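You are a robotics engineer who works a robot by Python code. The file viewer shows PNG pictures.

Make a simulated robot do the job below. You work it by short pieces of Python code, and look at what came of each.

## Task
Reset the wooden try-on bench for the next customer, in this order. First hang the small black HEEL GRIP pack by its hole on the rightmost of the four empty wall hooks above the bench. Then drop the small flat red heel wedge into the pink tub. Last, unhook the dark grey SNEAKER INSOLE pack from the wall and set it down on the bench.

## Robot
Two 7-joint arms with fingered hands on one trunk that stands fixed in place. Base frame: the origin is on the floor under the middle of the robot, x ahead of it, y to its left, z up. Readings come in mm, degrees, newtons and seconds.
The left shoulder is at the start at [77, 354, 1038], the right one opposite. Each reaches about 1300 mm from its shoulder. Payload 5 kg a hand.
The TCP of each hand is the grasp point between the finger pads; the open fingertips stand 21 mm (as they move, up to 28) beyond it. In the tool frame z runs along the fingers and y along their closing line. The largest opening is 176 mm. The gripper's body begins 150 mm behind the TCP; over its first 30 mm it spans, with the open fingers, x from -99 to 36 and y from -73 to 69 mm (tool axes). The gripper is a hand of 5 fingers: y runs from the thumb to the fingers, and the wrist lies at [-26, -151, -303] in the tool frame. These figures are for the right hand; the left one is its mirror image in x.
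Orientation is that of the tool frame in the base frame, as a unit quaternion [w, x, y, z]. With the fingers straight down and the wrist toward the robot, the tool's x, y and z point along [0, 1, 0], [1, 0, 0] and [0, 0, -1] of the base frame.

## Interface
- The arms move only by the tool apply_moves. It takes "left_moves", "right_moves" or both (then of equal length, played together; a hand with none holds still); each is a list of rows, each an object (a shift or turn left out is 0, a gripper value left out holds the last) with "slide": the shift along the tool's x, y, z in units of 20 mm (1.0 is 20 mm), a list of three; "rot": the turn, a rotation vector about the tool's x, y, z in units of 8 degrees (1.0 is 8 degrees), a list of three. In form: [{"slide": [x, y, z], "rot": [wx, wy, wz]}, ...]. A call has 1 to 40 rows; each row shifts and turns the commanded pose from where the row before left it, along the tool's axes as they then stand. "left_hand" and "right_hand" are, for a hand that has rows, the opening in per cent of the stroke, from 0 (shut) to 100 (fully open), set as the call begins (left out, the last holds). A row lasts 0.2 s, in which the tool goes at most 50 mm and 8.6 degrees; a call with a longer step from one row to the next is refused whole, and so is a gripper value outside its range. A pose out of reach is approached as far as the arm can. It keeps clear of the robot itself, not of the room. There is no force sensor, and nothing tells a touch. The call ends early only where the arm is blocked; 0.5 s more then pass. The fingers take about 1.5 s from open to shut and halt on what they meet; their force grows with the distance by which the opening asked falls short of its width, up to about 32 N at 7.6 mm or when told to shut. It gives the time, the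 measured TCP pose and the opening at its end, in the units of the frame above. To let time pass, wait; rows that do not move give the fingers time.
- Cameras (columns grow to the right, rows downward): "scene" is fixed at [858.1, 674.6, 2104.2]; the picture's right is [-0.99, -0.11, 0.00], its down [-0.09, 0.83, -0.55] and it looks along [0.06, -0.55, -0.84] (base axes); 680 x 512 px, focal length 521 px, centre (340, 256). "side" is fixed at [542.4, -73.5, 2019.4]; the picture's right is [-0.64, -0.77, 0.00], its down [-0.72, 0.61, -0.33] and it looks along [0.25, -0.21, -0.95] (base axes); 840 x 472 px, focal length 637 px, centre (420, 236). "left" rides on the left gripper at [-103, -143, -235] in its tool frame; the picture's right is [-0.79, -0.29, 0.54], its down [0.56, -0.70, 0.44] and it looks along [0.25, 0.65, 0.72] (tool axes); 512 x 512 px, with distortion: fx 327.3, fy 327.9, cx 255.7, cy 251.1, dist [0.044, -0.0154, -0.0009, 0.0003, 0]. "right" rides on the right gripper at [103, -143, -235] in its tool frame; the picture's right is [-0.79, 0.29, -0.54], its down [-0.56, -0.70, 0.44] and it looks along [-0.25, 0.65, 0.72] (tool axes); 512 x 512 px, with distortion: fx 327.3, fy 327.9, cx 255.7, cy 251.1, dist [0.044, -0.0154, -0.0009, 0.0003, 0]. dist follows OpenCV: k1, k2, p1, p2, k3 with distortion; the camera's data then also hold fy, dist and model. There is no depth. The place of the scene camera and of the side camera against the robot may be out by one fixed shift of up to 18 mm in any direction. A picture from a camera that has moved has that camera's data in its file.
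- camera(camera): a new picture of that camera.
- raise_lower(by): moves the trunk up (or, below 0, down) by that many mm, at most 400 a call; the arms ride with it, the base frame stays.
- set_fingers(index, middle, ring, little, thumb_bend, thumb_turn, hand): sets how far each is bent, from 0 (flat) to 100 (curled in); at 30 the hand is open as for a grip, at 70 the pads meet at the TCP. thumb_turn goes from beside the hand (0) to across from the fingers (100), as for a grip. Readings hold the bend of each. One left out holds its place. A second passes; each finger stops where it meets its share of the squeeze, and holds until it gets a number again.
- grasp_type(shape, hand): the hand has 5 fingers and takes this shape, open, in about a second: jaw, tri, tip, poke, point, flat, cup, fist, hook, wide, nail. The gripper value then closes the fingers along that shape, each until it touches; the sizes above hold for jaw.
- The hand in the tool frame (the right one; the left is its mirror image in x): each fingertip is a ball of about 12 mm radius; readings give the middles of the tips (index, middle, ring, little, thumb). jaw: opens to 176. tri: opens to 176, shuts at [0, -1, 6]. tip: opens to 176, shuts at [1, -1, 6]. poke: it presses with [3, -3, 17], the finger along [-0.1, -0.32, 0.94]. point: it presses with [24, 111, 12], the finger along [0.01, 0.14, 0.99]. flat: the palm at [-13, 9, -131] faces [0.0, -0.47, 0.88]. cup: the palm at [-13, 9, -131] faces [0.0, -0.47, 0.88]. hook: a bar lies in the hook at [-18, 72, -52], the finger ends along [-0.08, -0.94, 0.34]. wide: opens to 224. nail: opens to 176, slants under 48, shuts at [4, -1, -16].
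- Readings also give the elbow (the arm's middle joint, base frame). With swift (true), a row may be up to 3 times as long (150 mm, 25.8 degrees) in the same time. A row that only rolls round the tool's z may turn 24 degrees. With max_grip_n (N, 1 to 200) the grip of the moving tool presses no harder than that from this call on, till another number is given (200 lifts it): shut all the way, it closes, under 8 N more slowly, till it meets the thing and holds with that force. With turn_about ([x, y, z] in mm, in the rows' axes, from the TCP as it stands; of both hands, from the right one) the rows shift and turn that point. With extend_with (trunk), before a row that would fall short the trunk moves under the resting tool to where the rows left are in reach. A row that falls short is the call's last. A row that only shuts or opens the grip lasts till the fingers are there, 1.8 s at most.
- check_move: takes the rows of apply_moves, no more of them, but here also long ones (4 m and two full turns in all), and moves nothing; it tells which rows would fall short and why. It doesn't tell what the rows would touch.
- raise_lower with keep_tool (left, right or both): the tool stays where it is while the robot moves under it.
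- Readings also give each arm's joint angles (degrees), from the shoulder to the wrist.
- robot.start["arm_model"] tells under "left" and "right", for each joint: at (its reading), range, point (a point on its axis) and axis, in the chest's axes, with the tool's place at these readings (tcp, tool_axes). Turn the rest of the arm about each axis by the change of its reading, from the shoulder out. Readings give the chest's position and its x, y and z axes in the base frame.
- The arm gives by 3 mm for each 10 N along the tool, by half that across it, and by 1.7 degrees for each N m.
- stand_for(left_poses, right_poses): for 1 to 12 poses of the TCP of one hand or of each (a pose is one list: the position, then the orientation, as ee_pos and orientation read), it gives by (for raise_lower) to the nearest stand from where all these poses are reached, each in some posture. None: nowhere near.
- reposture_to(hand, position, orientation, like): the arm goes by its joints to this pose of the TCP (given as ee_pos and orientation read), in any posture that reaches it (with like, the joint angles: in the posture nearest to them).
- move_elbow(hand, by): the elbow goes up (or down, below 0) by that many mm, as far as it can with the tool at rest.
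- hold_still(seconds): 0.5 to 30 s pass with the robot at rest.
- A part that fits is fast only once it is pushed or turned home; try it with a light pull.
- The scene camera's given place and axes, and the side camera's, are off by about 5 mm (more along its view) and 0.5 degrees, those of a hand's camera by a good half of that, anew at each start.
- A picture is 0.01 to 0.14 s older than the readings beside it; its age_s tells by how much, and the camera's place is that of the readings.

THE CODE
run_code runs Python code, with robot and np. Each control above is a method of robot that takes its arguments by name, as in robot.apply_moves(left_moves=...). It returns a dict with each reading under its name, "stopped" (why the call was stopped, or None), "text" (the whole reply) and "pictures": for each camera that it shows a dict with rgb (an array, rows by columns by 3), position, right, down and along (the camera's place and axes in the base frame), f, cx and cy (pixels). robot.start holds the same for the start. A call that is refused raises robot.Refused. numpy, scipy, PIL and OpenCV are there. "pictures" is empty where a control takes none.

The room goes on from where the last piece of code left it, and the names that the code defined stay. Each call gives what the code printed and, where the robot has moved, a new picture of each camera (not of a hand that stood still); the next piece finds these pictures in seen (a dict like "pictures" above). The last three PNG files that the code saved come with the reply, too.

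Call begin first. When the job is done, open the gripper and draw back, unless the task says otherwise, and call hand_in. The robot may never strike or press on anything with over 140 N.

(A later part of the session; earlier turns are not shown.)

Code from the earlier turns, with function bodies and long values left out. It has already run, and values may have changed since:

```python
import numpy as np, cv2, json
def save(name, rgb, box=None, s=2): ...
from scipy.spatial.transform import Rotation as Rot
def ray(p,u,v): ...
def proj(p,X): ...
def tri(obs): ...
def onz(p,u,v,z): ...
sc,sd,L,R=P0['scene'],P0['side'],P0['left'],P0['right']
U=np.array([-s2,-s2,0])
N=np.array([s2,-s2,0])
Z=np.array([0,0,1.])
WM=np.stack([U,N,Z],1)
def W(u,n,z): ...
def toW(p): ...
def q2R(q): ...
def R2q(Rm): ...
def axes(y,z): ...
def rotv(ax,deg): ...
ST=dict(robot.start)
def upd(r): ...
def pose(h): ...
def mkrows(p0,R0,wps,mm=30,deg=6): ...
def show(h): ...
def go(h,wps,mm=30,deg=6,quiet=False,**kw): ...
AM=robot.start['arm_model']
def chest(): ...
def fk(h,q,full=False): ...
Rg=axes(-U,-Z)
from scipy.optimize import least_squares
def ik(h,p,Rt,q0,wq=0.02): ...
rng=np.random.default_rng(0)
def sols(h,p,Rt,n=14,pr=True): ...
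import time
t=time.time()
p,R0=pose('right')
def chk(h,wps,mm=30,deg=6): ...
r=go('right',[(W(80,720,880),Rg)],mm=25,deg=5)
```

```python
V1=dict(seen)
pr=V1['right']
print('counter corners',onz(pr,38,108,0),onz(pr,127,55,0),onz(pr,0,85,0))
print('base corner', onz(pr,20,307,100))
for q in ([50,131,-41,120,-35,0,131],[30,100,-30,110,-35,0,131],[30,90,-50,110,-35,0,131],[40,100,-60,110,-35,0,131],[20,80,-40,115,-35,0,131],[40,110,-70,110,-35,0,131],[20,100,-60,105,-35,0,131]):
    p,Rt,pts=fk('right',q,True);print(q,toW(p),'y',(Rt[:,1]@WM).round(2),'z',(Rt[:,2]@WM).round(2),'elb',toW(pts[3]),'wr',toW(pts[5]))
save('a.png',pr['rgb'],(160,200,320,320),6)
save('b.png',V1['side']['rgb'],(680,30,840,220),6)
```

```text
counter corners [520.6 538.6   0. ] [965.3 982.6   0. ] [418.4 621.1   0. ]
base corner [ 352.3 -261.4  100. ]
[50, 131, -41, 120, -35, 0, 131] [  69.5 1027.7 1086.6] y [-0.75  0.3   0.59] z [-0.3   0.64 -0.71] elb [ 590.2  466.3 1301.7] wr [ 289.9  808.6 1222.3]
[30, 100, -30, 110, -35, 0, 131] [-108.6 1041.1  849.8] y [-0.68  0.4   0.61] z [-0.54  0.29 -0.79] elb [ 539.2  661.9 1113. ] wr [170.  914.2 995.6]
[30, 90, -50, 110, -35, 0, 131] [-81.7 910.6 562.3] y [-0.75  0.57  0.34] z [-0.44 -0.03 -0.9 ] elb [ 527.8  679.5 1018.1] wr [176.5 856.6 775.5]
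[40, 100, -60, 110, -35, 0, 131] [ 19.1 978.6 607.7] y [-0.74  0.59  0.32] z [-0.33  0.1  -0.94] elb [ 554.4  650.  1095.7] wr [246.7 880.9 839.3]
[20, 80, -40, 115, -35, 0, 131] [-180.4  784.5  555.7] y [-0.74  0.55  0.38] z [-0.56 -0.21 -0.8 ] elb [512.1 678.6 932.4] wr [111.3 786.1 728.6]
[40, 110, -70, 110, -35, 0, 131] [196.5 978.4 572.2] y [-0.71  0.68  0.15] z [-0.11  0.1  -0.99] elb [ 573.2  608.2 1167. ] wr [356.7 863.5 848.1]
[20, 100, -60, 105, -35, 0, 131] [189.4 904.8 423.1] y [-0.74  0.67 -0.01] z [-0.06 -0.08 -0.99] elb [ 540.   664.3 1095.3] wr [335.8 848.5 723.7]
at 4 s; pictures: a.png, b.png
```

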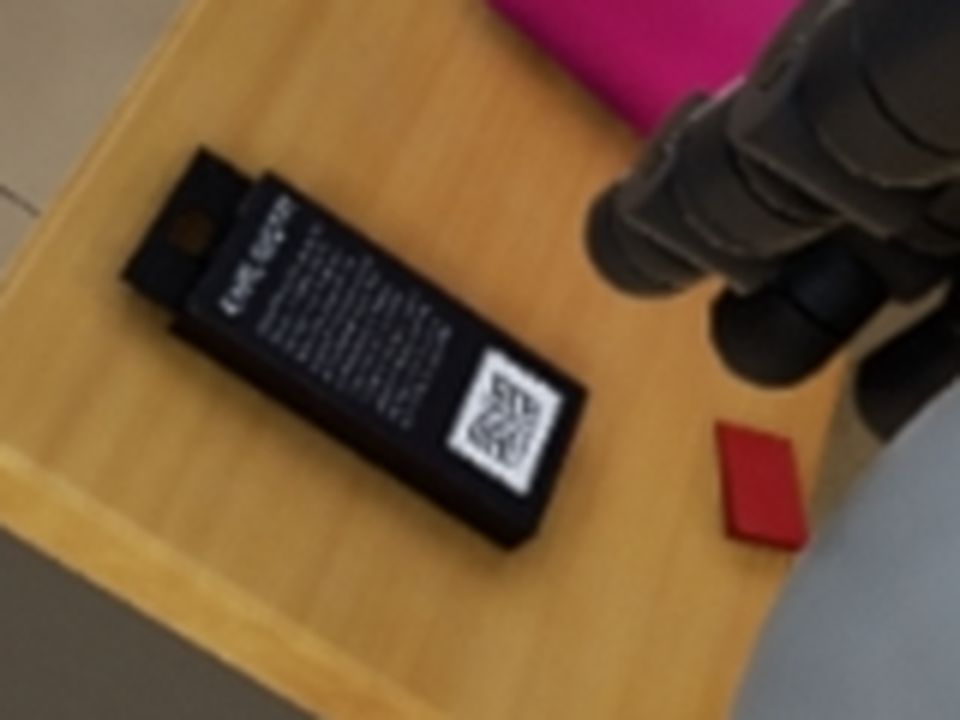

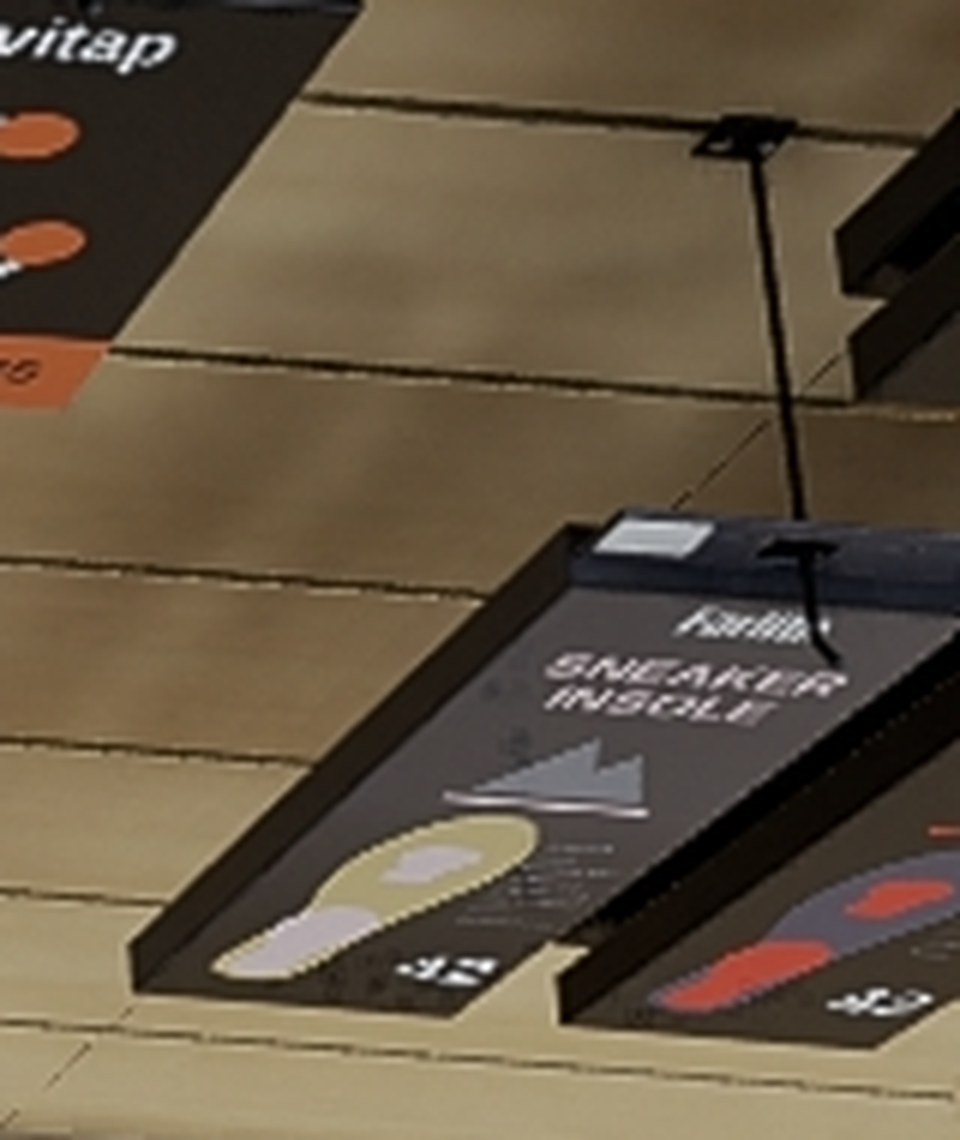

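```python
q0=np.array(ST['right_joint angles'])
def f(x):
    q=np.r_[x,q0[4],0,q0[6]];p,Rt=fk('right',q)
    return np.r_[p-W(20,800,700),0.05*(x-q0[:4])]
s=least_squares(f,q0[:4],bounds=([-60,-15,-140,5],[160,140,140,136]))
qs=np.r_[s.x,q0[4],0,q0[6]];p,Rt,pts=fk('right',qs,True)
print(qs.round(0),toW(p),'y',(Rt[:,1]@WM).round(2),'z',(Rt[:,2]@WM).round(2),'elb',toW(pts[3]),'wr',toW(pts[5]))
pS,RS=p,Rt
for t in np.linspace(0,1,5):
    a,b,pts=fk('right',q0+(qs-q0)*t,True);print(toW(a),toW(pts[3]),toW(pts[5]))
r=chk('right',[(pS,RS)])
```

```text
[ 36. 118. -55. 133. -35.   0. 132.] [ 20. 800. 700.] y [-0.87  0.42  0.25] z [-0.26  0.04 -0.97] elb [ 562.4  581.1 1239. ] wr [239.8 747.8 953. ]
[ 90.9 709.6 889.3] [ 599.2  454.2 1295.2] [ 244.4  731.6 1190.9]
[ 56.9 736.2 846.6] [ 589.4  489.9 1287. ] [ 238.2  748.  1132.9]
[ 33.  760.6 800.9] [ 579.8  523.2 1274.7] [ 235.2  756.3 1073.1]
[ 20.4 782.3 751.9] [ 570.7  553.7 1258.6] [ 235.7  756.2 1012.6]
[ 20. 800. 700.] [ 562.4  581.1 1239. ] [239.8 747.8 953. ]
7 rows: every row is in reach
at 4 s; pictures: scene, side
```

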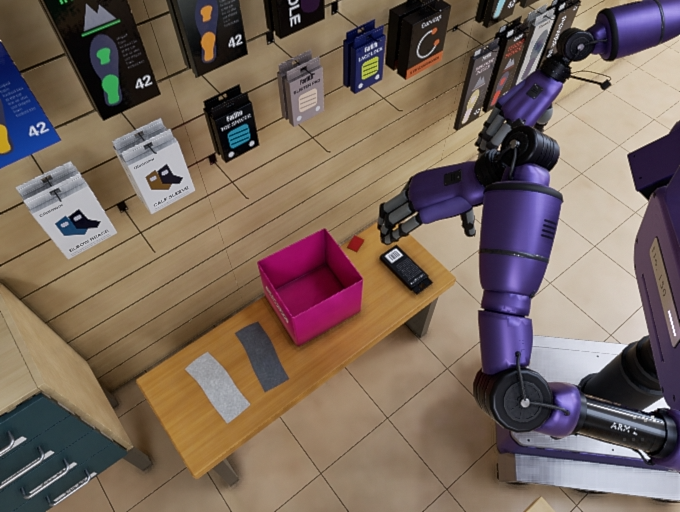

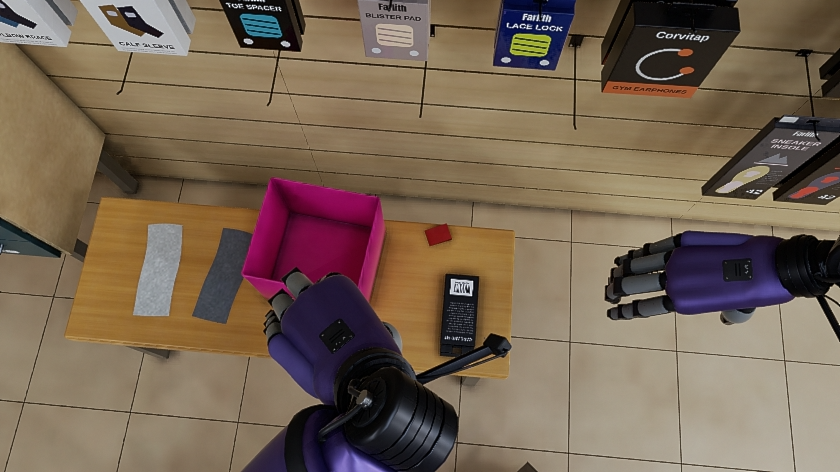

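```python
r=go('right',[(pS,RS)],mm=25,deg=5)
out=sols('right',W(-60,780,680),Rg,n=16)
```

```text
right t 5.9 W [ 17.7 798.3 698.7] x [-0.414 -0.906  0.081] y [-0.875  0.421  0.239] z [-0.251  0.029 -0.968] open 175.4 q [39.4, 118.9, -57.9, 133.8, -39.9, 1.1, 136.1] elbowW [ 573.5  567.5 1239.6]
  err mm [-0.4 -2.8  1.3] deg 0.75
  m 20 [ 19.  95. -16. 124.  98. -43. -17.] elbow [ 526.  678. 1071.] wrist [ 91. 806. 983.]
  m 20 [-27.  88.  34. 124.  95. -50. -16.] elbow [ 532.  674. 1020.] wrist [ 91. 806. 983.]
  m 20 [ 14.  59.  12. 124.  81. -81. -17.] elbow [475. 636. 789.] wrist [ 91. 806. 983.]
  m 20 [105.  91. -99. 124.  96. -48. -16.] elbow [ 531.  675. 1033.] wrist [ 91. 806. 983.]
  m 20 [ 13.  60.  12. 124.  81. -80. -17.] elbow [480. 638. 797.] wrist [ 91. 806. 983.]
  m 20 [ 15.  57.  13. 124.  79. -84. -18.] elbow [464. 632. 772.] wrist [ 91. 806. 983.]
at 6 s; pictures: scene, right, side
```

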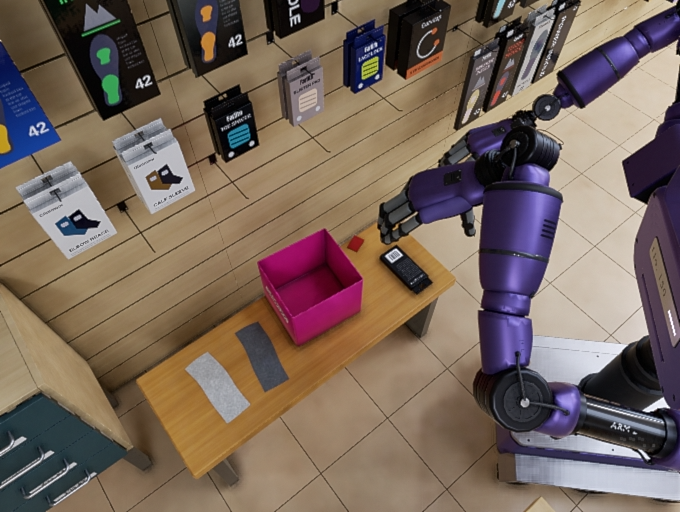

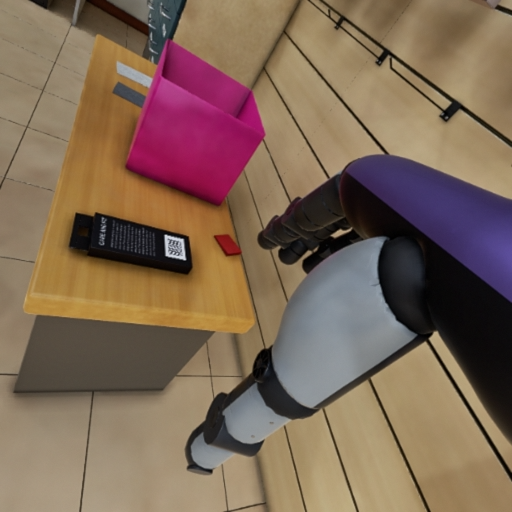

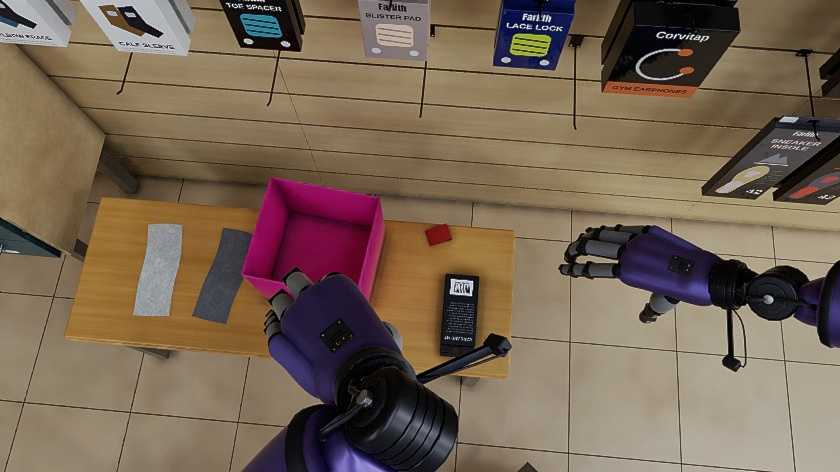

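```python
V2=dict(seen)
q0=np.array(ST['right_joint angles'])
qt,e=ik('right',W(-60,780,680),Rg,np.array([35,93,-33,124,97,-45,-16.]));print(qt.round(0),e)
ok=True
for t in np.linspace(0,1,7):
    a,b,pts=fk('right',q0+(qt-q0)*t,True);print(toW(a),toW(pts[3]),toW(pts[5]))
    w=toW(a); ok&=(w[1]<880 and w[2]>620 and w[0]>-150)
if ok:
    r=upd(robot.reposture_to(hand='right',position=W(-60,780,680).tolist(),orientation=R2q(Rg),like=qt.tolist()));show('right');print(r['text'])
```

```text
[ 36.  92. -32. 124.  97. -46. -16.] 0.00041559330963774374
[ 23.5 789.  707.2] [ 571.2  567.9 1238.5] [245.3 738.9 958.9]
[-22.6 844.8 734.6] [ 568.1  591.6 1209.4] [215.4 753.5 958.2]
[-40.5 894.2 742.5] [ 563.4  613.2 1179.1] [186.5 766.2 959.5]
[-40.5 918.9 727.8] [ 557.1  632.6 1147.9] [159.  777.5 962.8]
[-37.2 906.6 700.2] [ 549.3  649.8 1115.9] [133.6 787.7 967.9]
[-42.4 856.8 678. ] [ 540.   664.5 1083.3] [110.7 797.1 974.7]
[-60. 780. 680.] [ 529.4  676.8 1050.2] [ 90.8 806.2 982.6]
at 6 s; pictures: none, as the robot has not moved
```

```python
r=upd(robot.reposture_to(hand='right',position=W(-60,780,680).tolist(),orientation=R2q(Rg),like=qt.tolist()));show('right');print(r['text'])
```

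```text
right t 11.1 W [-60.9 780.2 680.5] x [ 0.001 -1.    -0.001] y [-1.    -0.001 -0.002] z [ 0.002  0.001 -1.   ] open 175.7 q [35.2, 95.3, -32.0, 125.9, 97.9, -42.7, -16.6] elbowW [ 536.6  669.9 1076.9]
clock: 11.1
left_ee_pos: [738.2, -99.0, 1061.0]
left_orientation: [-0.002, 0.706, 0.708, -0.001]
left_opening: 175.6
left_shape: jaw
left_bend: [30.0, 30.0, 30.0, 30.0, 30.0, 97.0]
left_fingertips: [[-10.6, 100.6, 5.8], [19.3, 100.2, 6.7], [48.8, 101.5, 0.8], [74.8, 97.7, -31.6], [0.2, -101.6, 3.4]]
left_joint angles: [111.5, 0.1, -59.5, 90.0, 57.1, -116.4, 73.9]
left_elbow: [564.8, 323.5, 1135.5]
right_ee_pos: [594.7, -508.6, 680.5]
right_orientation: [0.0, 0.382, 0.924, -0.001]
right_opening: 175.7
right_shape: jaw
right_bend: [30.0, 30.0, 30.0, 30.0, 30.0, 97.0]
right_fingertips: [[10.9, 99.6, 6.3], [-19.1, 100.5, 7.1], [-47.7, 100.6, 0.4], [-75.2, 97.2, -32.4], [0.0, -101.2, 3.8]]
right_joint angles: [35.2, 95.3, -32.0, 125.9, 97.9, -42.7, -16.6]
right_elbow: [94.3, -853.1, 1076.9]
trunk travel left (down, up): [-200.0, 601.0]
chest position: [71.6, -0.7, 1044.0]
chest axes: [[0.9717, 0.0001, -0.2363], [-0.0001, 1.0, 0.0], [0.2363, 0.0, 0.9717]]
at 11 s; pictures: scene, right, side
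```

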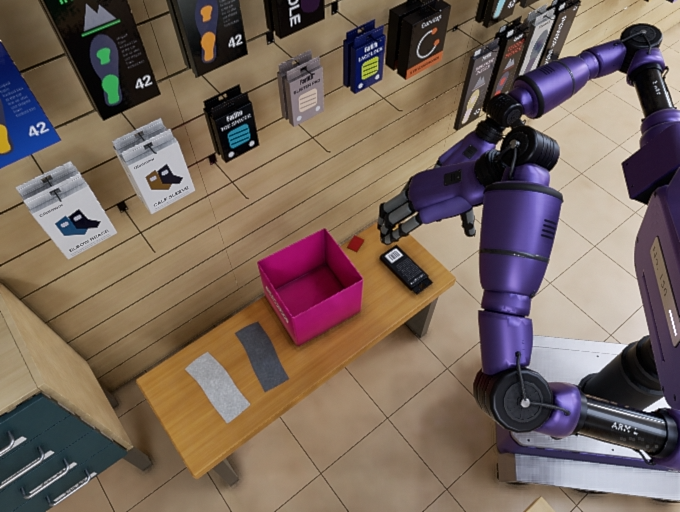

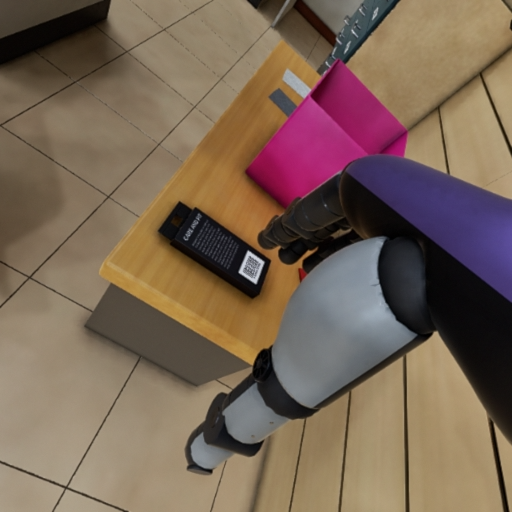

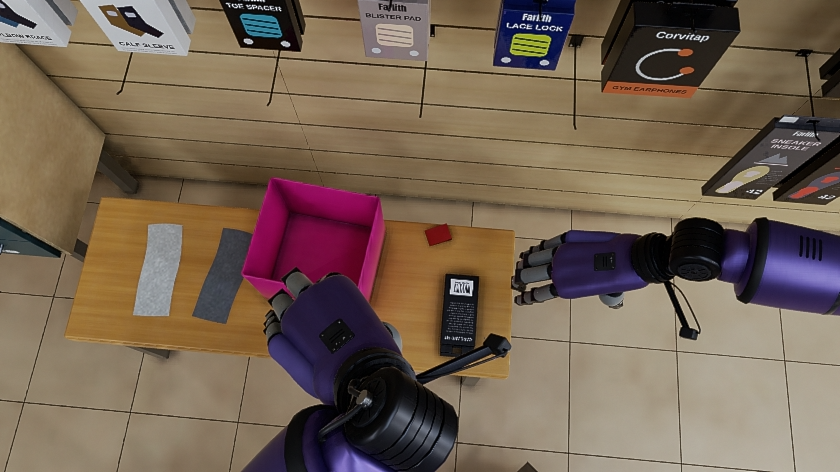

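```python
V3=dict(seen)
def cam(n): 
    r=robot.camera(camera=n); return r['pictures'][n]
r=go('right',[(W(-200,900,580),Rg)],mm=25)
c4=cam('right')
r=go('right',[(W(-280,830,580),Rg)],mm=25)
c5=cam('right')
save('a.png',c4['rgb'],(40,120,340,420),4)
save('b.png',c5['rgb'],(60,160,360,460),4)
```

```text
right t 14.1 W [-200.3  899.2  578.5] x [ 0.001 -1.     0.001] y [-1.    -0.001 -0.003] z [ 0.003 -0.001 -1.   ] open 175.7 q [47.5, 61.5, -34.5, 100.0, 80.9, -62.0, -22.8] elbowW [380.8 728.7 849.6]
  err mm [ 0.3 -0.8  1.5] deg 0.18
right t 16.1 W [-279.2  831.1  581. ] x [-0. -1.  0.] y [-1.  0.  0.] z [ 0.  0. -1.] open 175.8 q [51.1, 54.1, -38.1, 104.5, 70.9, -64.8, -11.4] elbowW [322.6 732.4 815. ]
  err mm [-0.2  1.3 -1. ] deg 0.03
at 16 s; pictures: scene, right, side, a.png, b.png
```

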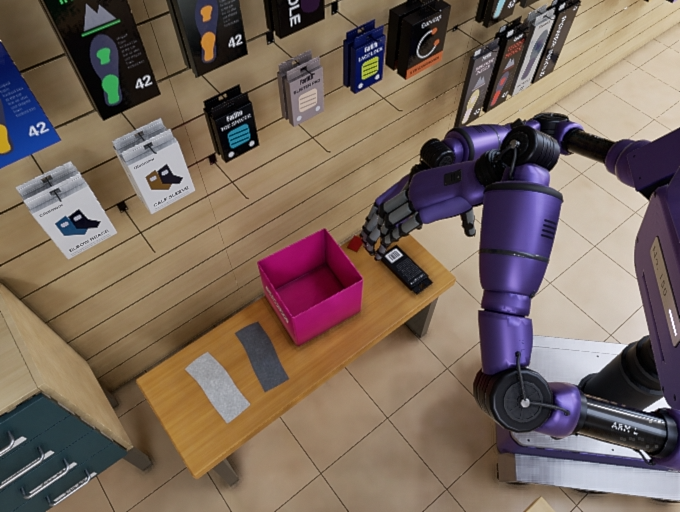

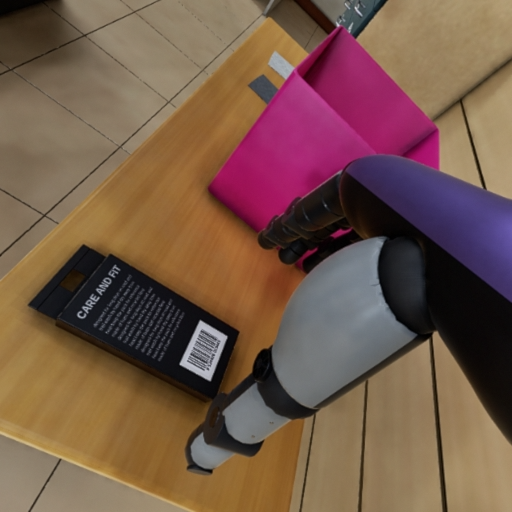

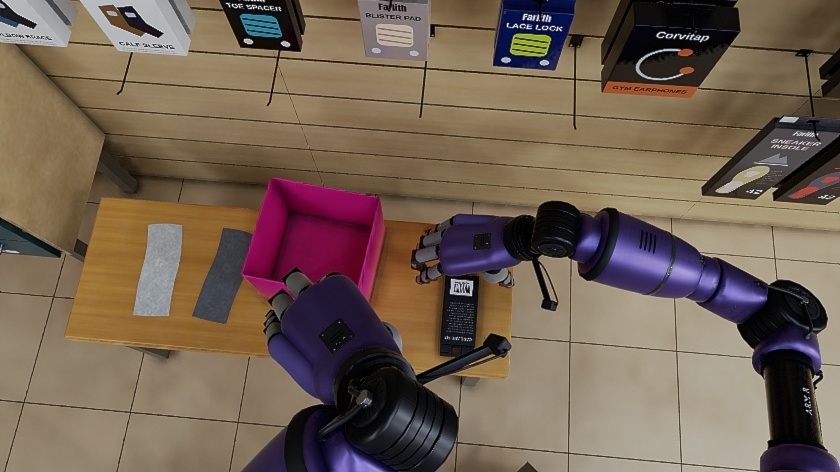

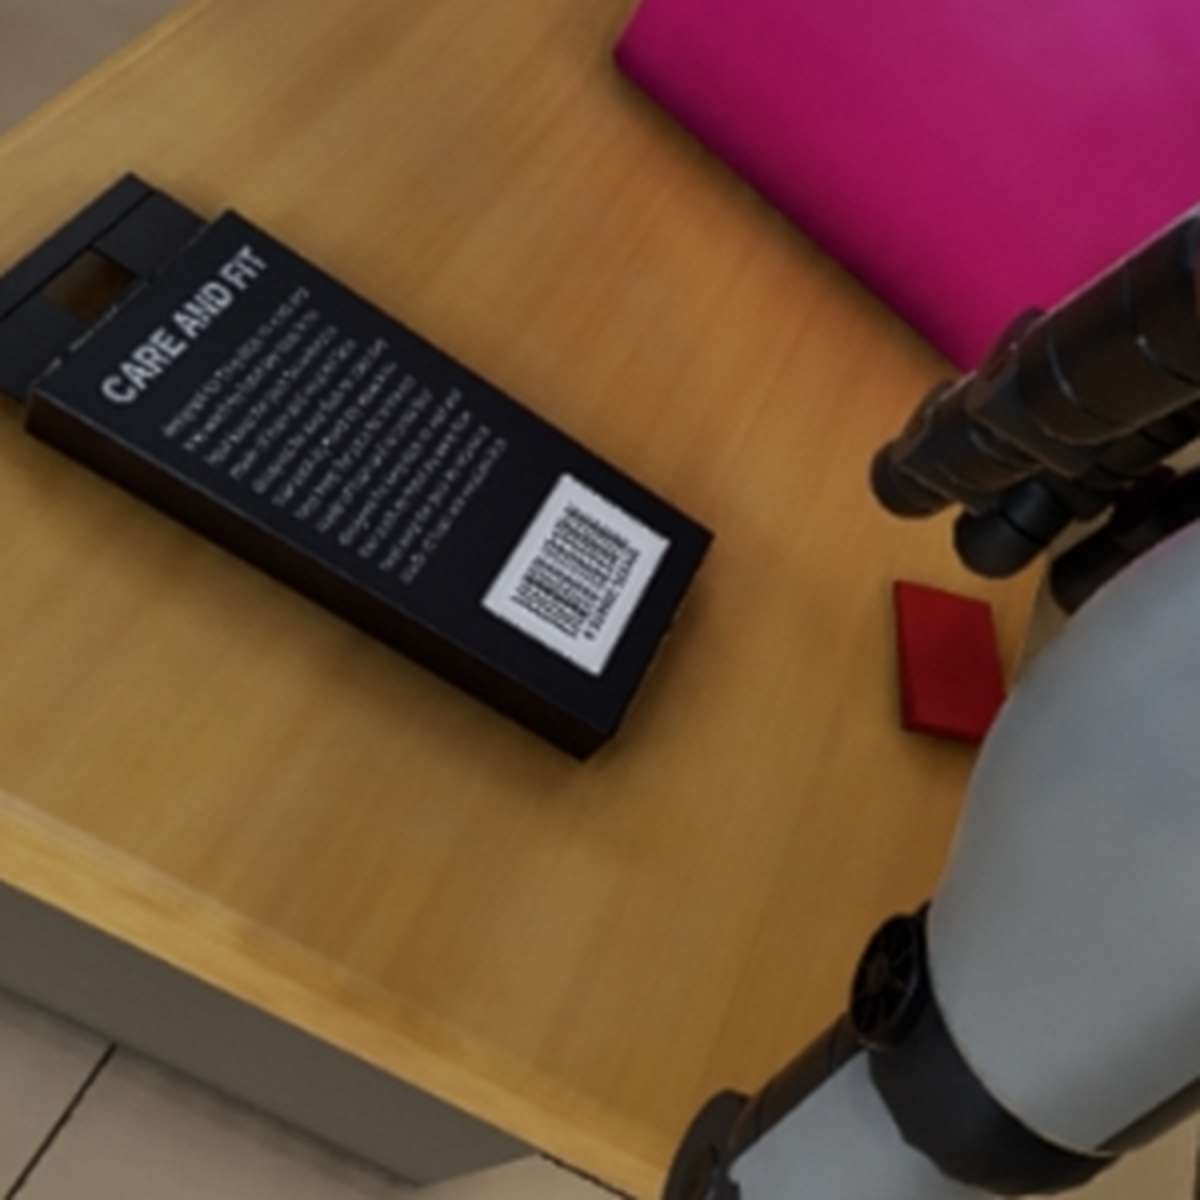

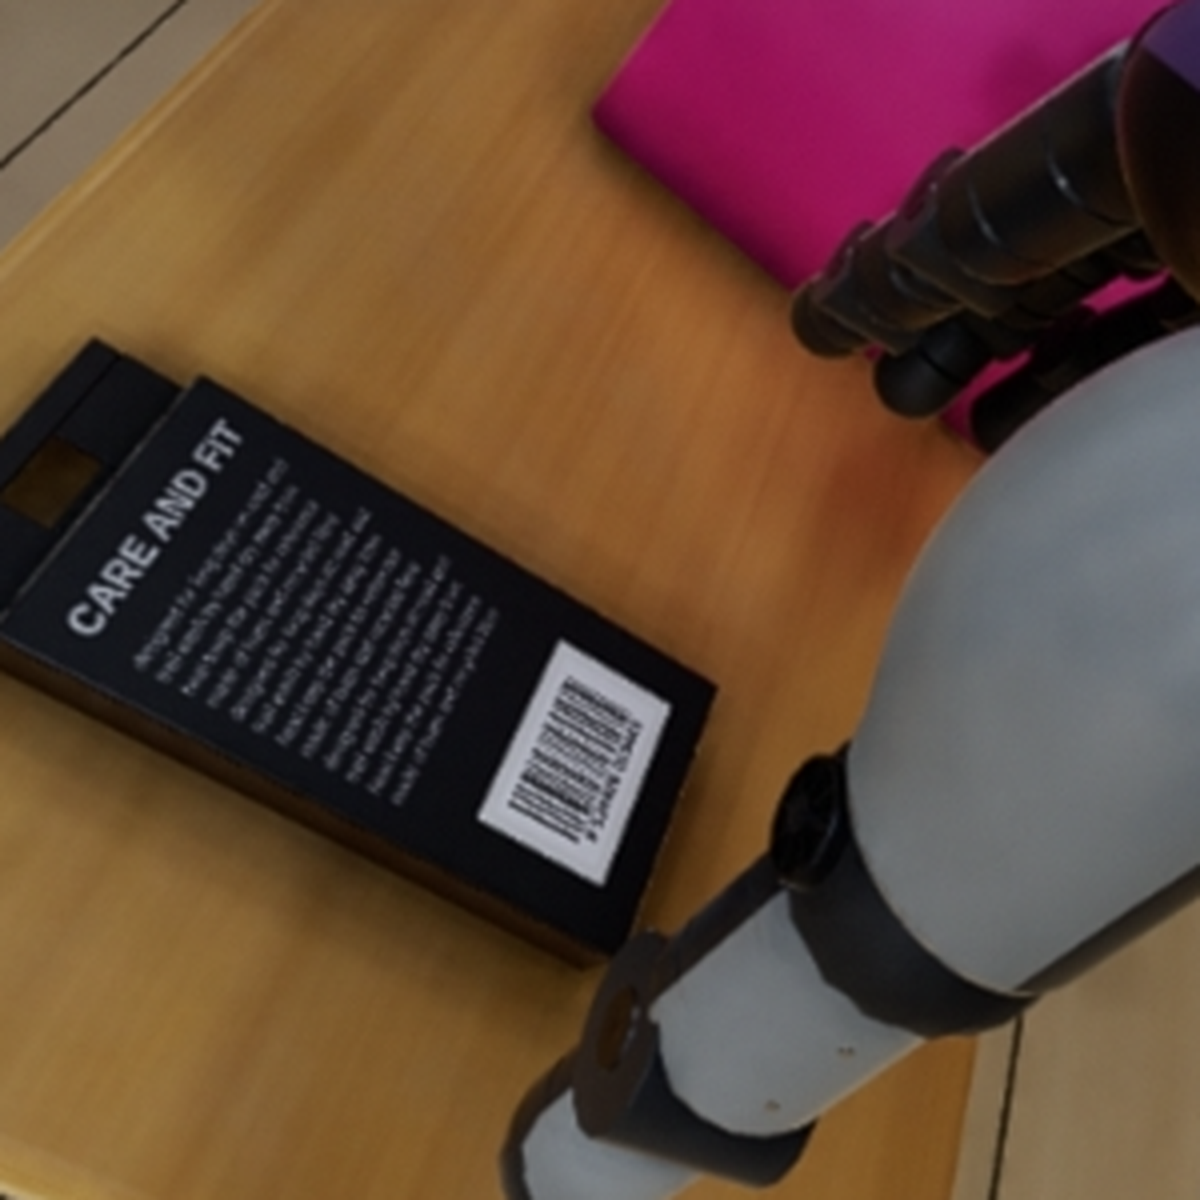

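```python
def px(box,s): return lambda x,y:(x/s+box[0]-.5,y/s+box[1]-.5)
a=px((40,120),4);b=px((60,160),4)
def T(*o):
    X,e=tri(o);return toW(X),e
for nm,pa,pb in [('tabend far',(231,208),(202,376)),('bot far',(714,537),(717,688)),('tab far',(130,172),(95,338)),('l1',(566,474),(561,640)),('l2',(669,541),(671,705)),('l3',(598,675),(604,885)),('l4',(482,603),(477,817)),('h1',(92,247),(56,436)),('h2',(140,280),(104,465)),('h3',(88,327),(48,528)),('h4',(41,292),(0,497)),('botnear low',(584,761),(585,968)),('tub',(613,55),(592,115))]:
    print(nm,T((c4,*a(*pa)),(c5,*b(*pb))))
save('a.png',V2['right']['rgb'],(10,170,270,350),5)
save('b.png',V3['right']['rgb'],(90,170,310,330),5)
save('c.png',c5['rgb'],(10,220,170,380),6)
```

```text
tabend far (array([-323.4,  695.1,  474.2]), [0.3, 0.3])
bot far (array([-326.7,  869.6,  469.2]), [0.0, 0.0])
tab far (array([-322.1,  666.7,  463.6]), [0.0, 0.0])
l1 (array([-312.3,  817.4,  471.8]), [0.2, 0.2])
l2 (array([-312.1,  856.2,  472.8]), [0.1, 0.1])
l3 (array([-257.1,  856.9,  472.6]), [0.2, 0.2])
l4 (array([-257. ,  817.2,  472.1]), [0.1, 0.1])
h1 (array([-293. ,  675.7,  463.5]), [0.1, 0.1])
h2 (array([-294.4,  688.9,  460.1]), [0.3, 0.3])
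h3 (array([-274.4,  688. ,  456.6]), [0.3, 0.3])
h4 (array([-273.8,  675. ,  460.4]), [0.0, 0.0])
botnear low (array([-243.6,  870. ,  448.1]), [0.1, 0.1])
tub (array([-516. ,  743.8,  454.6]), [0.3, 0.3])
at 16 s; pictures: a.png, b.png, c.png
```

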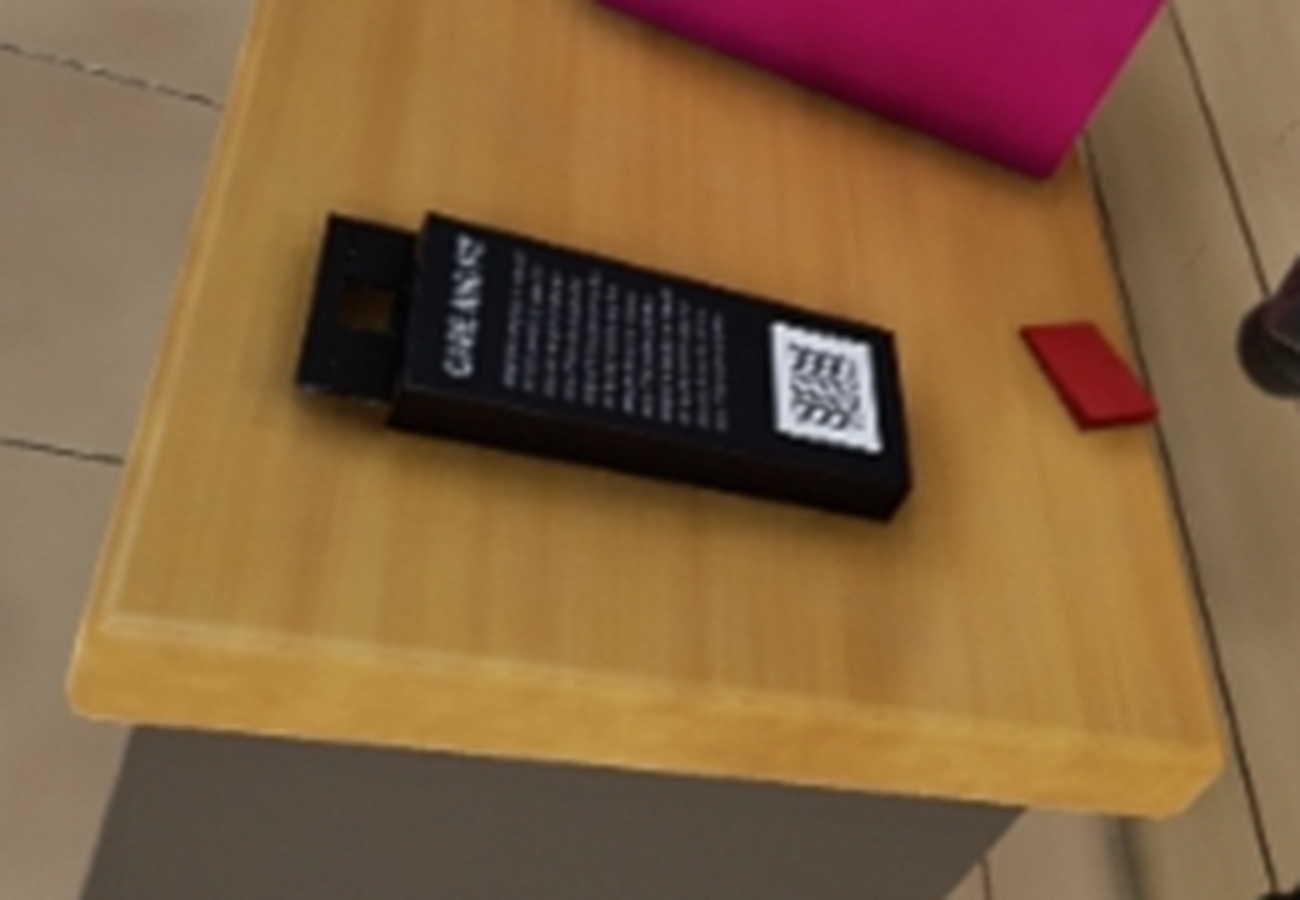

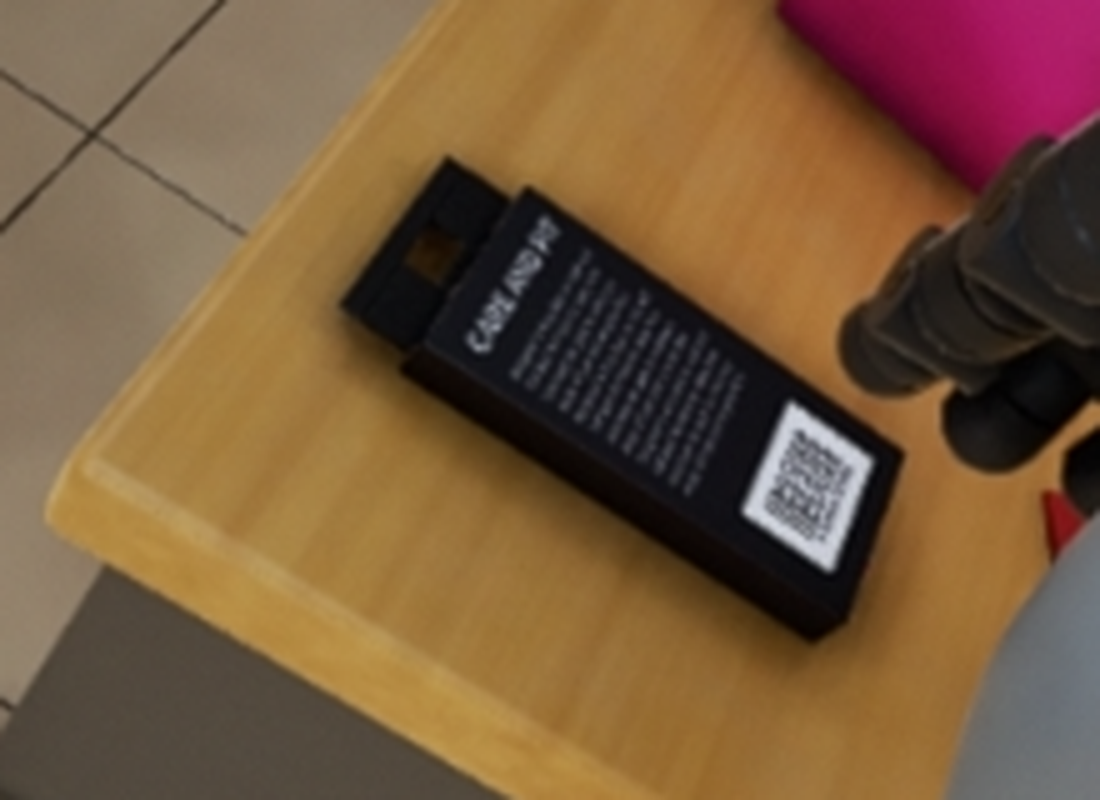

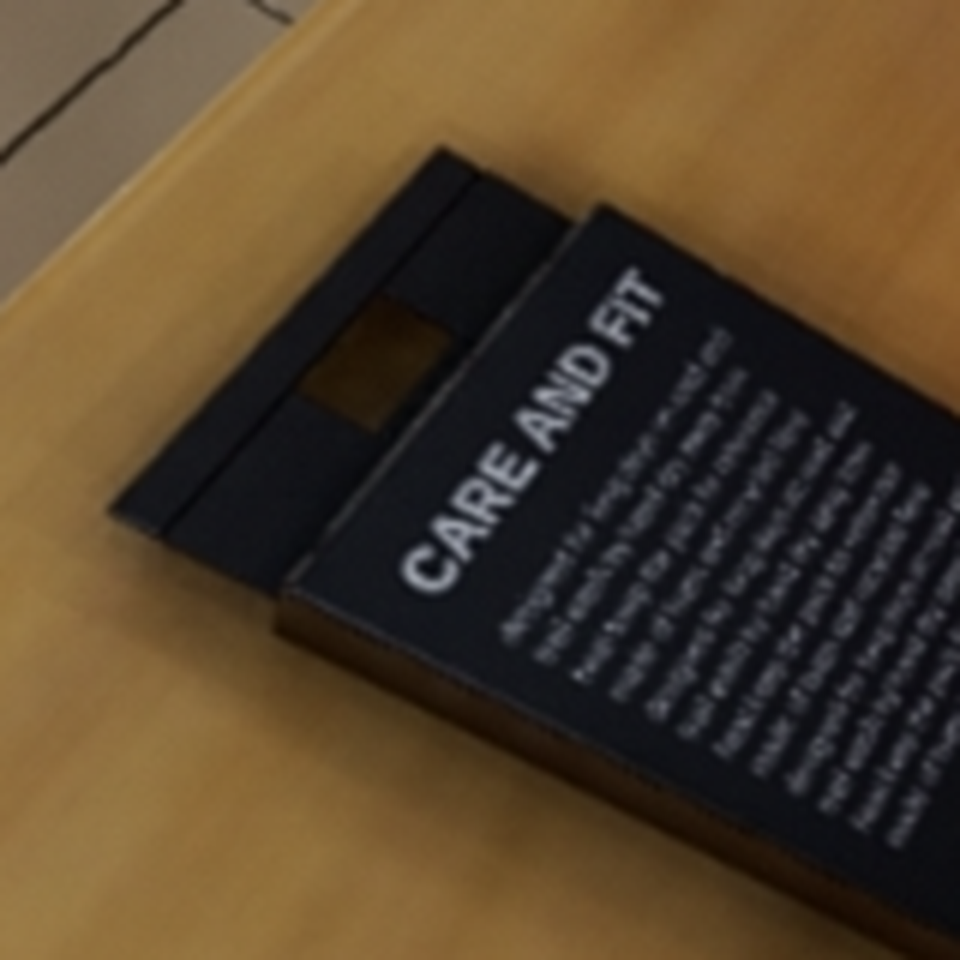

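```python
Rh=axes(N,-U);Rf=axes(U,N)
def follow(h,wps,q=None,n=6):
    q=np.array(ST[h+'_joint angles']) if q is None else q
    p,Rc=fk(h,q)
    for p1,R1 in wps:
        rv=Rot.from_matrix(Rc.T@R1).as_rotvec()
        for t in np.linspace(0,1,n+1)[1:]:
            q,e=ik(h,p+(p1-p)*t,Rc@Rot.from_rotvec(rv*t).as_matrix(),q)
        pts=fk(h,q,True)[2]
        print(toW(p1),q.round(0),'e',round(e,1),'elb',toW(pts[3]).round(0),'wr',toW(pts[5]).round(0))
        p,Rc=p1,R1
    return q
print('stand');o=sols('right',W(-250,760,575),Rh,10)
print('regrasp');o=sols('right',W(-250,760,575),Rf,10)
print('hang');o=sols('right',W(-88,1100,865),Rh,10)
q=follow('right',[(W(-200,800,680),Rg),(W(-60,830,820),Rh),(W(-250,760,575),Rh),(W(-100,700,620),Rh),(W(-250,620,575),Rf),(W(-250,760,575),Rf),(W(-200,800,760),Rh),(W(-88,1100,865),Rh)])
r=chk('right',[(W(-200,800,680),Rg),(W(-60,830,820),Rh)])
```

```text
stand
  m 32 [ 40.  64. -83. 112. 109.  60.  38.] elbow [419. 694. 818.] wrist [ 53. 609. 549.]
  m 32 [ -3.  43. -22. 112.  96.  26.  27.] elbow [481. 487. 671.] wrist [ 53. 609. 549.]
  m 32 [ 11.  57. -45. 112. 103.  44.  32.] elbow [471. 601. 745.] wrist [ 53. 609. 549.]
  m 32 [  57.   63. -104.  112.  -67.  -68. -139.] elbow [380. 730. 852.] wrist [ 53. 609. 549.]
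  m 32 [  63.   63. -112.  112.  -66.  -70. -137.] elbow [363. 743. 864.] wrist [ 53. 609. 549.]
  m 32 [ -9.  14.   3. 112.  96.  -5.   8.] elbow [388. 292. 578.] wrist [ 53. 609. 549.]
regrasp
  m 3 [ 20. -20. -13.  79.  72.  98.  -0.] elbow [  7. 242. 582.] wrist [-401.  457.  549.]
  m 3 [ 20. -20. -13.  79.  72.  98.  -0.] elbow [  7. 242. 582.] wrist [-401.  457.  549.]
  m 3 [ 20. -20. -13.  79.  72.  98.  -0.] elbow [  7. 242. 582.] wrist [-401.  457.  549.]
  m 3 [ 20. -20. -13.  79.  72.  98.  -0.] elbow [  7. 242. 582.] wrist [-401.  457.  549.]
hang
  m 44 [ 33.  92. -46. 100.  90.  26.  87.] elbow [ 531.  678. 1039.] wrist [215. 949. 839.]
  m 44 [ 76.  91. -87. 100. -91. -24. -93.] elbow [ 534.  675. 1030.] wrist [215. 949. 839.]
  m 44 [-11.  77.  12. 100.  69.  10.  96.] elbow [549. 642. 927.] wrist [215. 949. 839.]
  m 44 [ 72.  91. -84. 100. -91. -24. -93.] elbow [ 534.  675. 1031.] wrist [215. 949. 839.]
  m 44 [ 47.  91. -59. 100. -90. -25. -93.] elbow [ 532.  677. 1036.] wrist [215. 949. 839.]
  m 33 [ 40.  10.  53. 100.  60. -74.  34.] elbow [105. 558. 619.] wrist [215. 949. 839.]
[-200.  800.  680.] [ 50.  64. -33. 115.  79. -68.  -8.] e 0.0 elb [391. 735. 873.] wr [-49. 826. 983.]
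[-60. 830. 820.] [ 128.  118. -144.  133.  110.   21.   41.] e 0.1 elb [646. 492. 921.] wr [243. 679. 794.]
[-250.  760.  575.] [  83.   56. -137.  112.  120.   82.   49.] e 0.0 elb [284. 780. 910.] wr [ 53. 609. 549.]
[-100.  700.  620.] [  81.   73. -144.  125.  105.   83.   47.] e 0.0 elb [426. 740. 950.] wr [203. 549. 594.]
[-250.  620.  575.] [ 13. -18. -29.  82.  74. 112.  -2.] e 0.0 elb [ 48. 208. 573.] wr [-401.  317.  549.]
[-250.  760.  575.] [ 22. -13. -21.  79.  80. 105.  -2.] e 0.0 elb [ 30. 291. 569.] wr [-401.  457.  549.]
[-200.  800.  760.] [-12.  56.  -3. 130. 133.  26.   4.] e 0.0 elb [550. 538. 772.] wr [103. 649. 734.]
[ -88. 1100.  865.] [ -3.  66.  14. 100. 142.  -5.  15.] e 0.0 elb [535. 616. 843.] wr [215. 949. 839.]
25 rows: every row is in reach
at 16 s; pictures: scene, side
```

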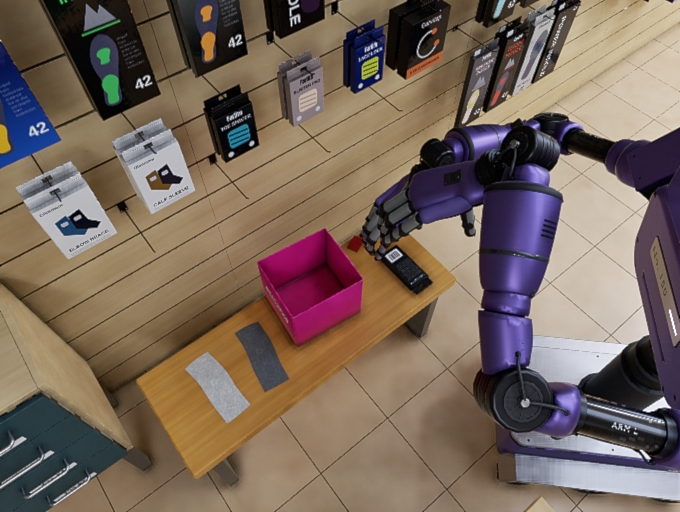

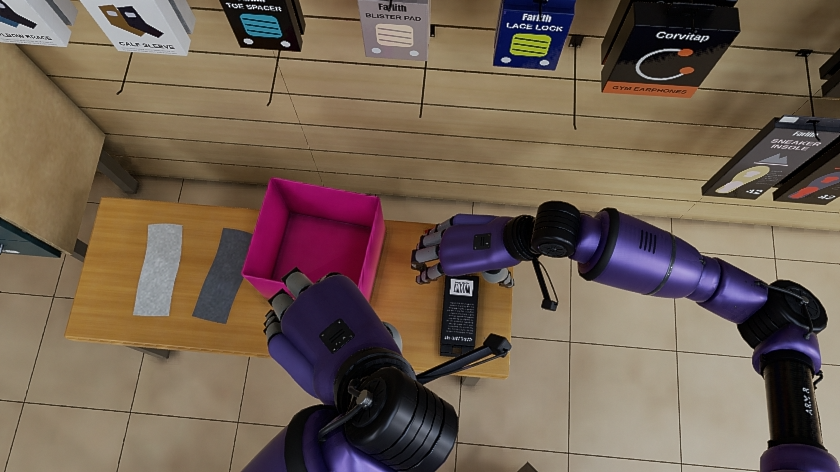

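```python
def Ry(phi): return rotv(Z,phi)@Rf
r=go('right',[(W(-200,800,680),Rg),(W(-60,850,820),Rh)],mm=25,deg=5)
h1=cam('right')
```

```text
right t 24.8 W [-60.7 848.  817.5] x [0.003 0.005 1.   ] y [ 0.008  1.    -0.005] z [-1.     0.008  0.003] open 175.8 q [137.0, 125.8, -145.5, 132.4, 116.2, 11.9, 32.3] elbowW [641.4 452.6 856.6]
  err mm [ 0.9 -1.9  2.5] deg 0.57
at 25 s; pictures: scene, right, side
```

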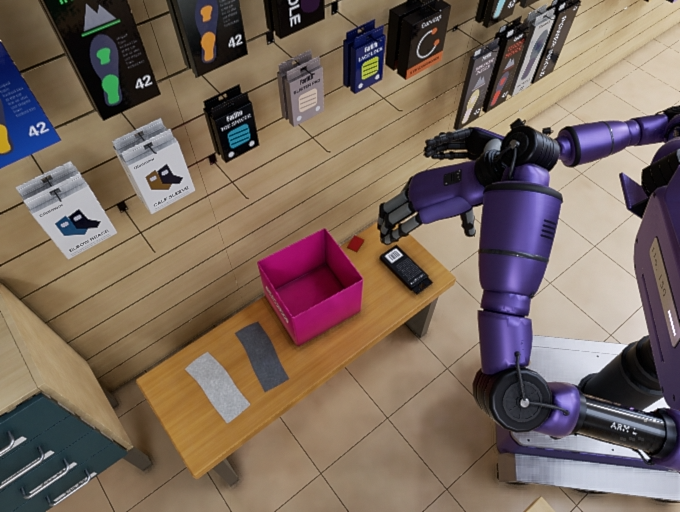

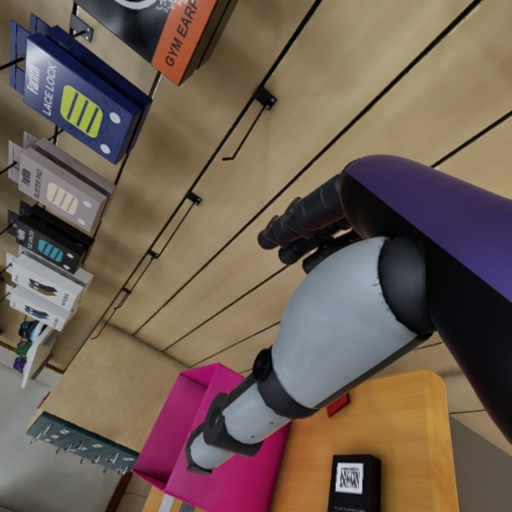

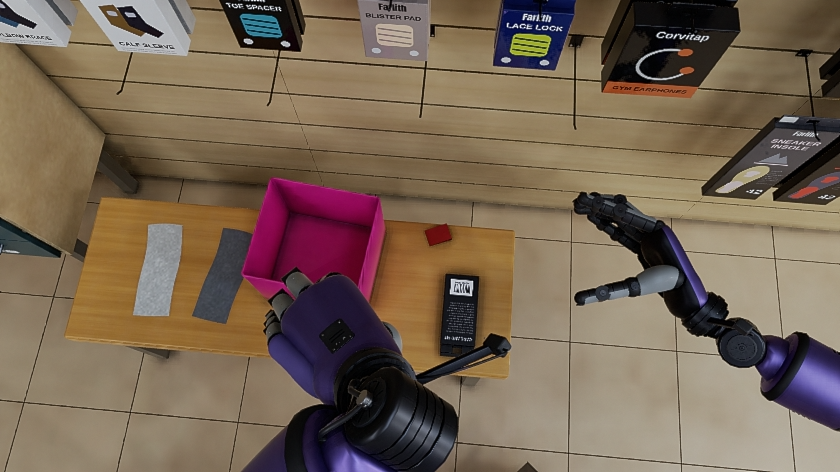

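```python
q0=np.array(ST['right_joint angles'])
tg=W(-120,920,790)
o=sols('right',tg,Rh,14)
qt,e=ik('right',tg,Rh,np.array([10,70,-15,120,100,10,50.]));print(qt.round(0),e)
for t in np.linspace(0,1,7):
    a,b,pts=fk('right',q0+(qt-q0)*t,True);print(toW(a),toW(pts[3]),toW(pts[5]))
```

```text
m 23 [  9.  95. -38. 121. 111.  46.  59.] elbow [ 528.  680. 1057.] wrist [183. 769. 764.]
  m 23 [-24.  66.  15. 121. 117.  17.  35.] elbow [586. 565. 860.] wrist [183. 769. 764.]
  m 23 [  78.   93. -104.  121.  111.   41.   56.] elbow [ 548.  662. 1026.] wrist [183. 769. 764.]
  m 23 [ -6.  33.  25. 121.  67. -22.  64.] elbow [470. 430. 637.] wrist [183. 769. 764.]
  m 23 [-14.  46.  20. 121.  37.  -8. 103.] elbow [543. 482. 722.] wrist [183. 769. 764.]
  m 23 [   5.   96.  -34.  121.  -69.  -47. -121.] elbow [ 526.  682. 1061.] wrist [183. 769. 764.]
[  5.  96. -34. 121. 111.  47.  59.] 0.006908416486526626
[-51.7 840.7 827.2] [641.  450.6 858.5] [249.3 687.9 795.6]
[ 16.7 894.2 827.7] [666.7 462.9 968.2] [303.4 713.2 830.1]
[ 28.4 926.9 843.8] [ 656.   503.1 1058.6] [311.8 741.7 862.7]
[ -5.6 940.3 851.3] [ 621.3  559.3 1113.3] [285.  767.  873.5]
[-58.8 936.8 841.5] [ 578.5  616.3 1126.7] [242.3 781.5 855.9]
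[-103.7  925.6  818.7] [ 542.9  660.4 1104.6] [203.2 781.4 815.4]
[-120.  920.  790.] [ 525.3  682.  1061.3] [182.6 769.2 763.7]
at 25 s; pictures: none, as the robot has not moved
```

```python
r=go('right',[(W(-180,800,700),Rh)],mm=25)
h2=cam('right')
q0=np.array(ST['right_joint angles'])
tg=W(-180,800,700)
qt,e=ik('right',tg,Rh,np.array([0,55,-15,125,100,20,40.]));print(qt.round(0),e)
for t in np.linspace(0,1,7):
    a,b,pts=fk('right',q0+(qt-q0)*t,True);print(toW(a),toW(pts[3]),toW(pts[5]))
```

```text
right t 27.7 W [-179.5  799.   699.3] x [ 0.003 -0.003  1.   ] y [-0.003  1.     0.003] z [-1.    -0.003  0.003] open 175.8 q [95.3, 78.9, -137.6, 126.7, 113.8, 65.5, 45.5] elbowW [455.  727.1 991.7]
  err mm [ 1.1 -0.3  0.7] deg 0.32
[-12.  63. -12. 126. 113.  33.  27.] 0.007132450600926681
[-172.3  791.8  709.3] [457.5 729.3 992.2] [130.6 642.9 676.9]
[-223.6  753.7  705.5] [443.3 732.4 955.4] [ 91.  631.2 673.7]
[-259.9  724.1  706.3] [440.3 723.7 911.9] [ 60.2 618.2 670.8]
[-277.1  712.5  709.7] [450.9 701.8 868.5] [ 43.8 610.8 669.2]
[-271.5  723.4  711.5] [475.3 667.2 832.7] [ 46.5 613.6 668.6]
[-239.5  755.1  708. ] [511.9 622.1 811.8] [ 72.2 627.4 669.2]
[-180.  800.  700.] [556.6 570.4 811.9] [122.6 649.2 673.7]
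at 28 s; pictures: scene, right, side
```

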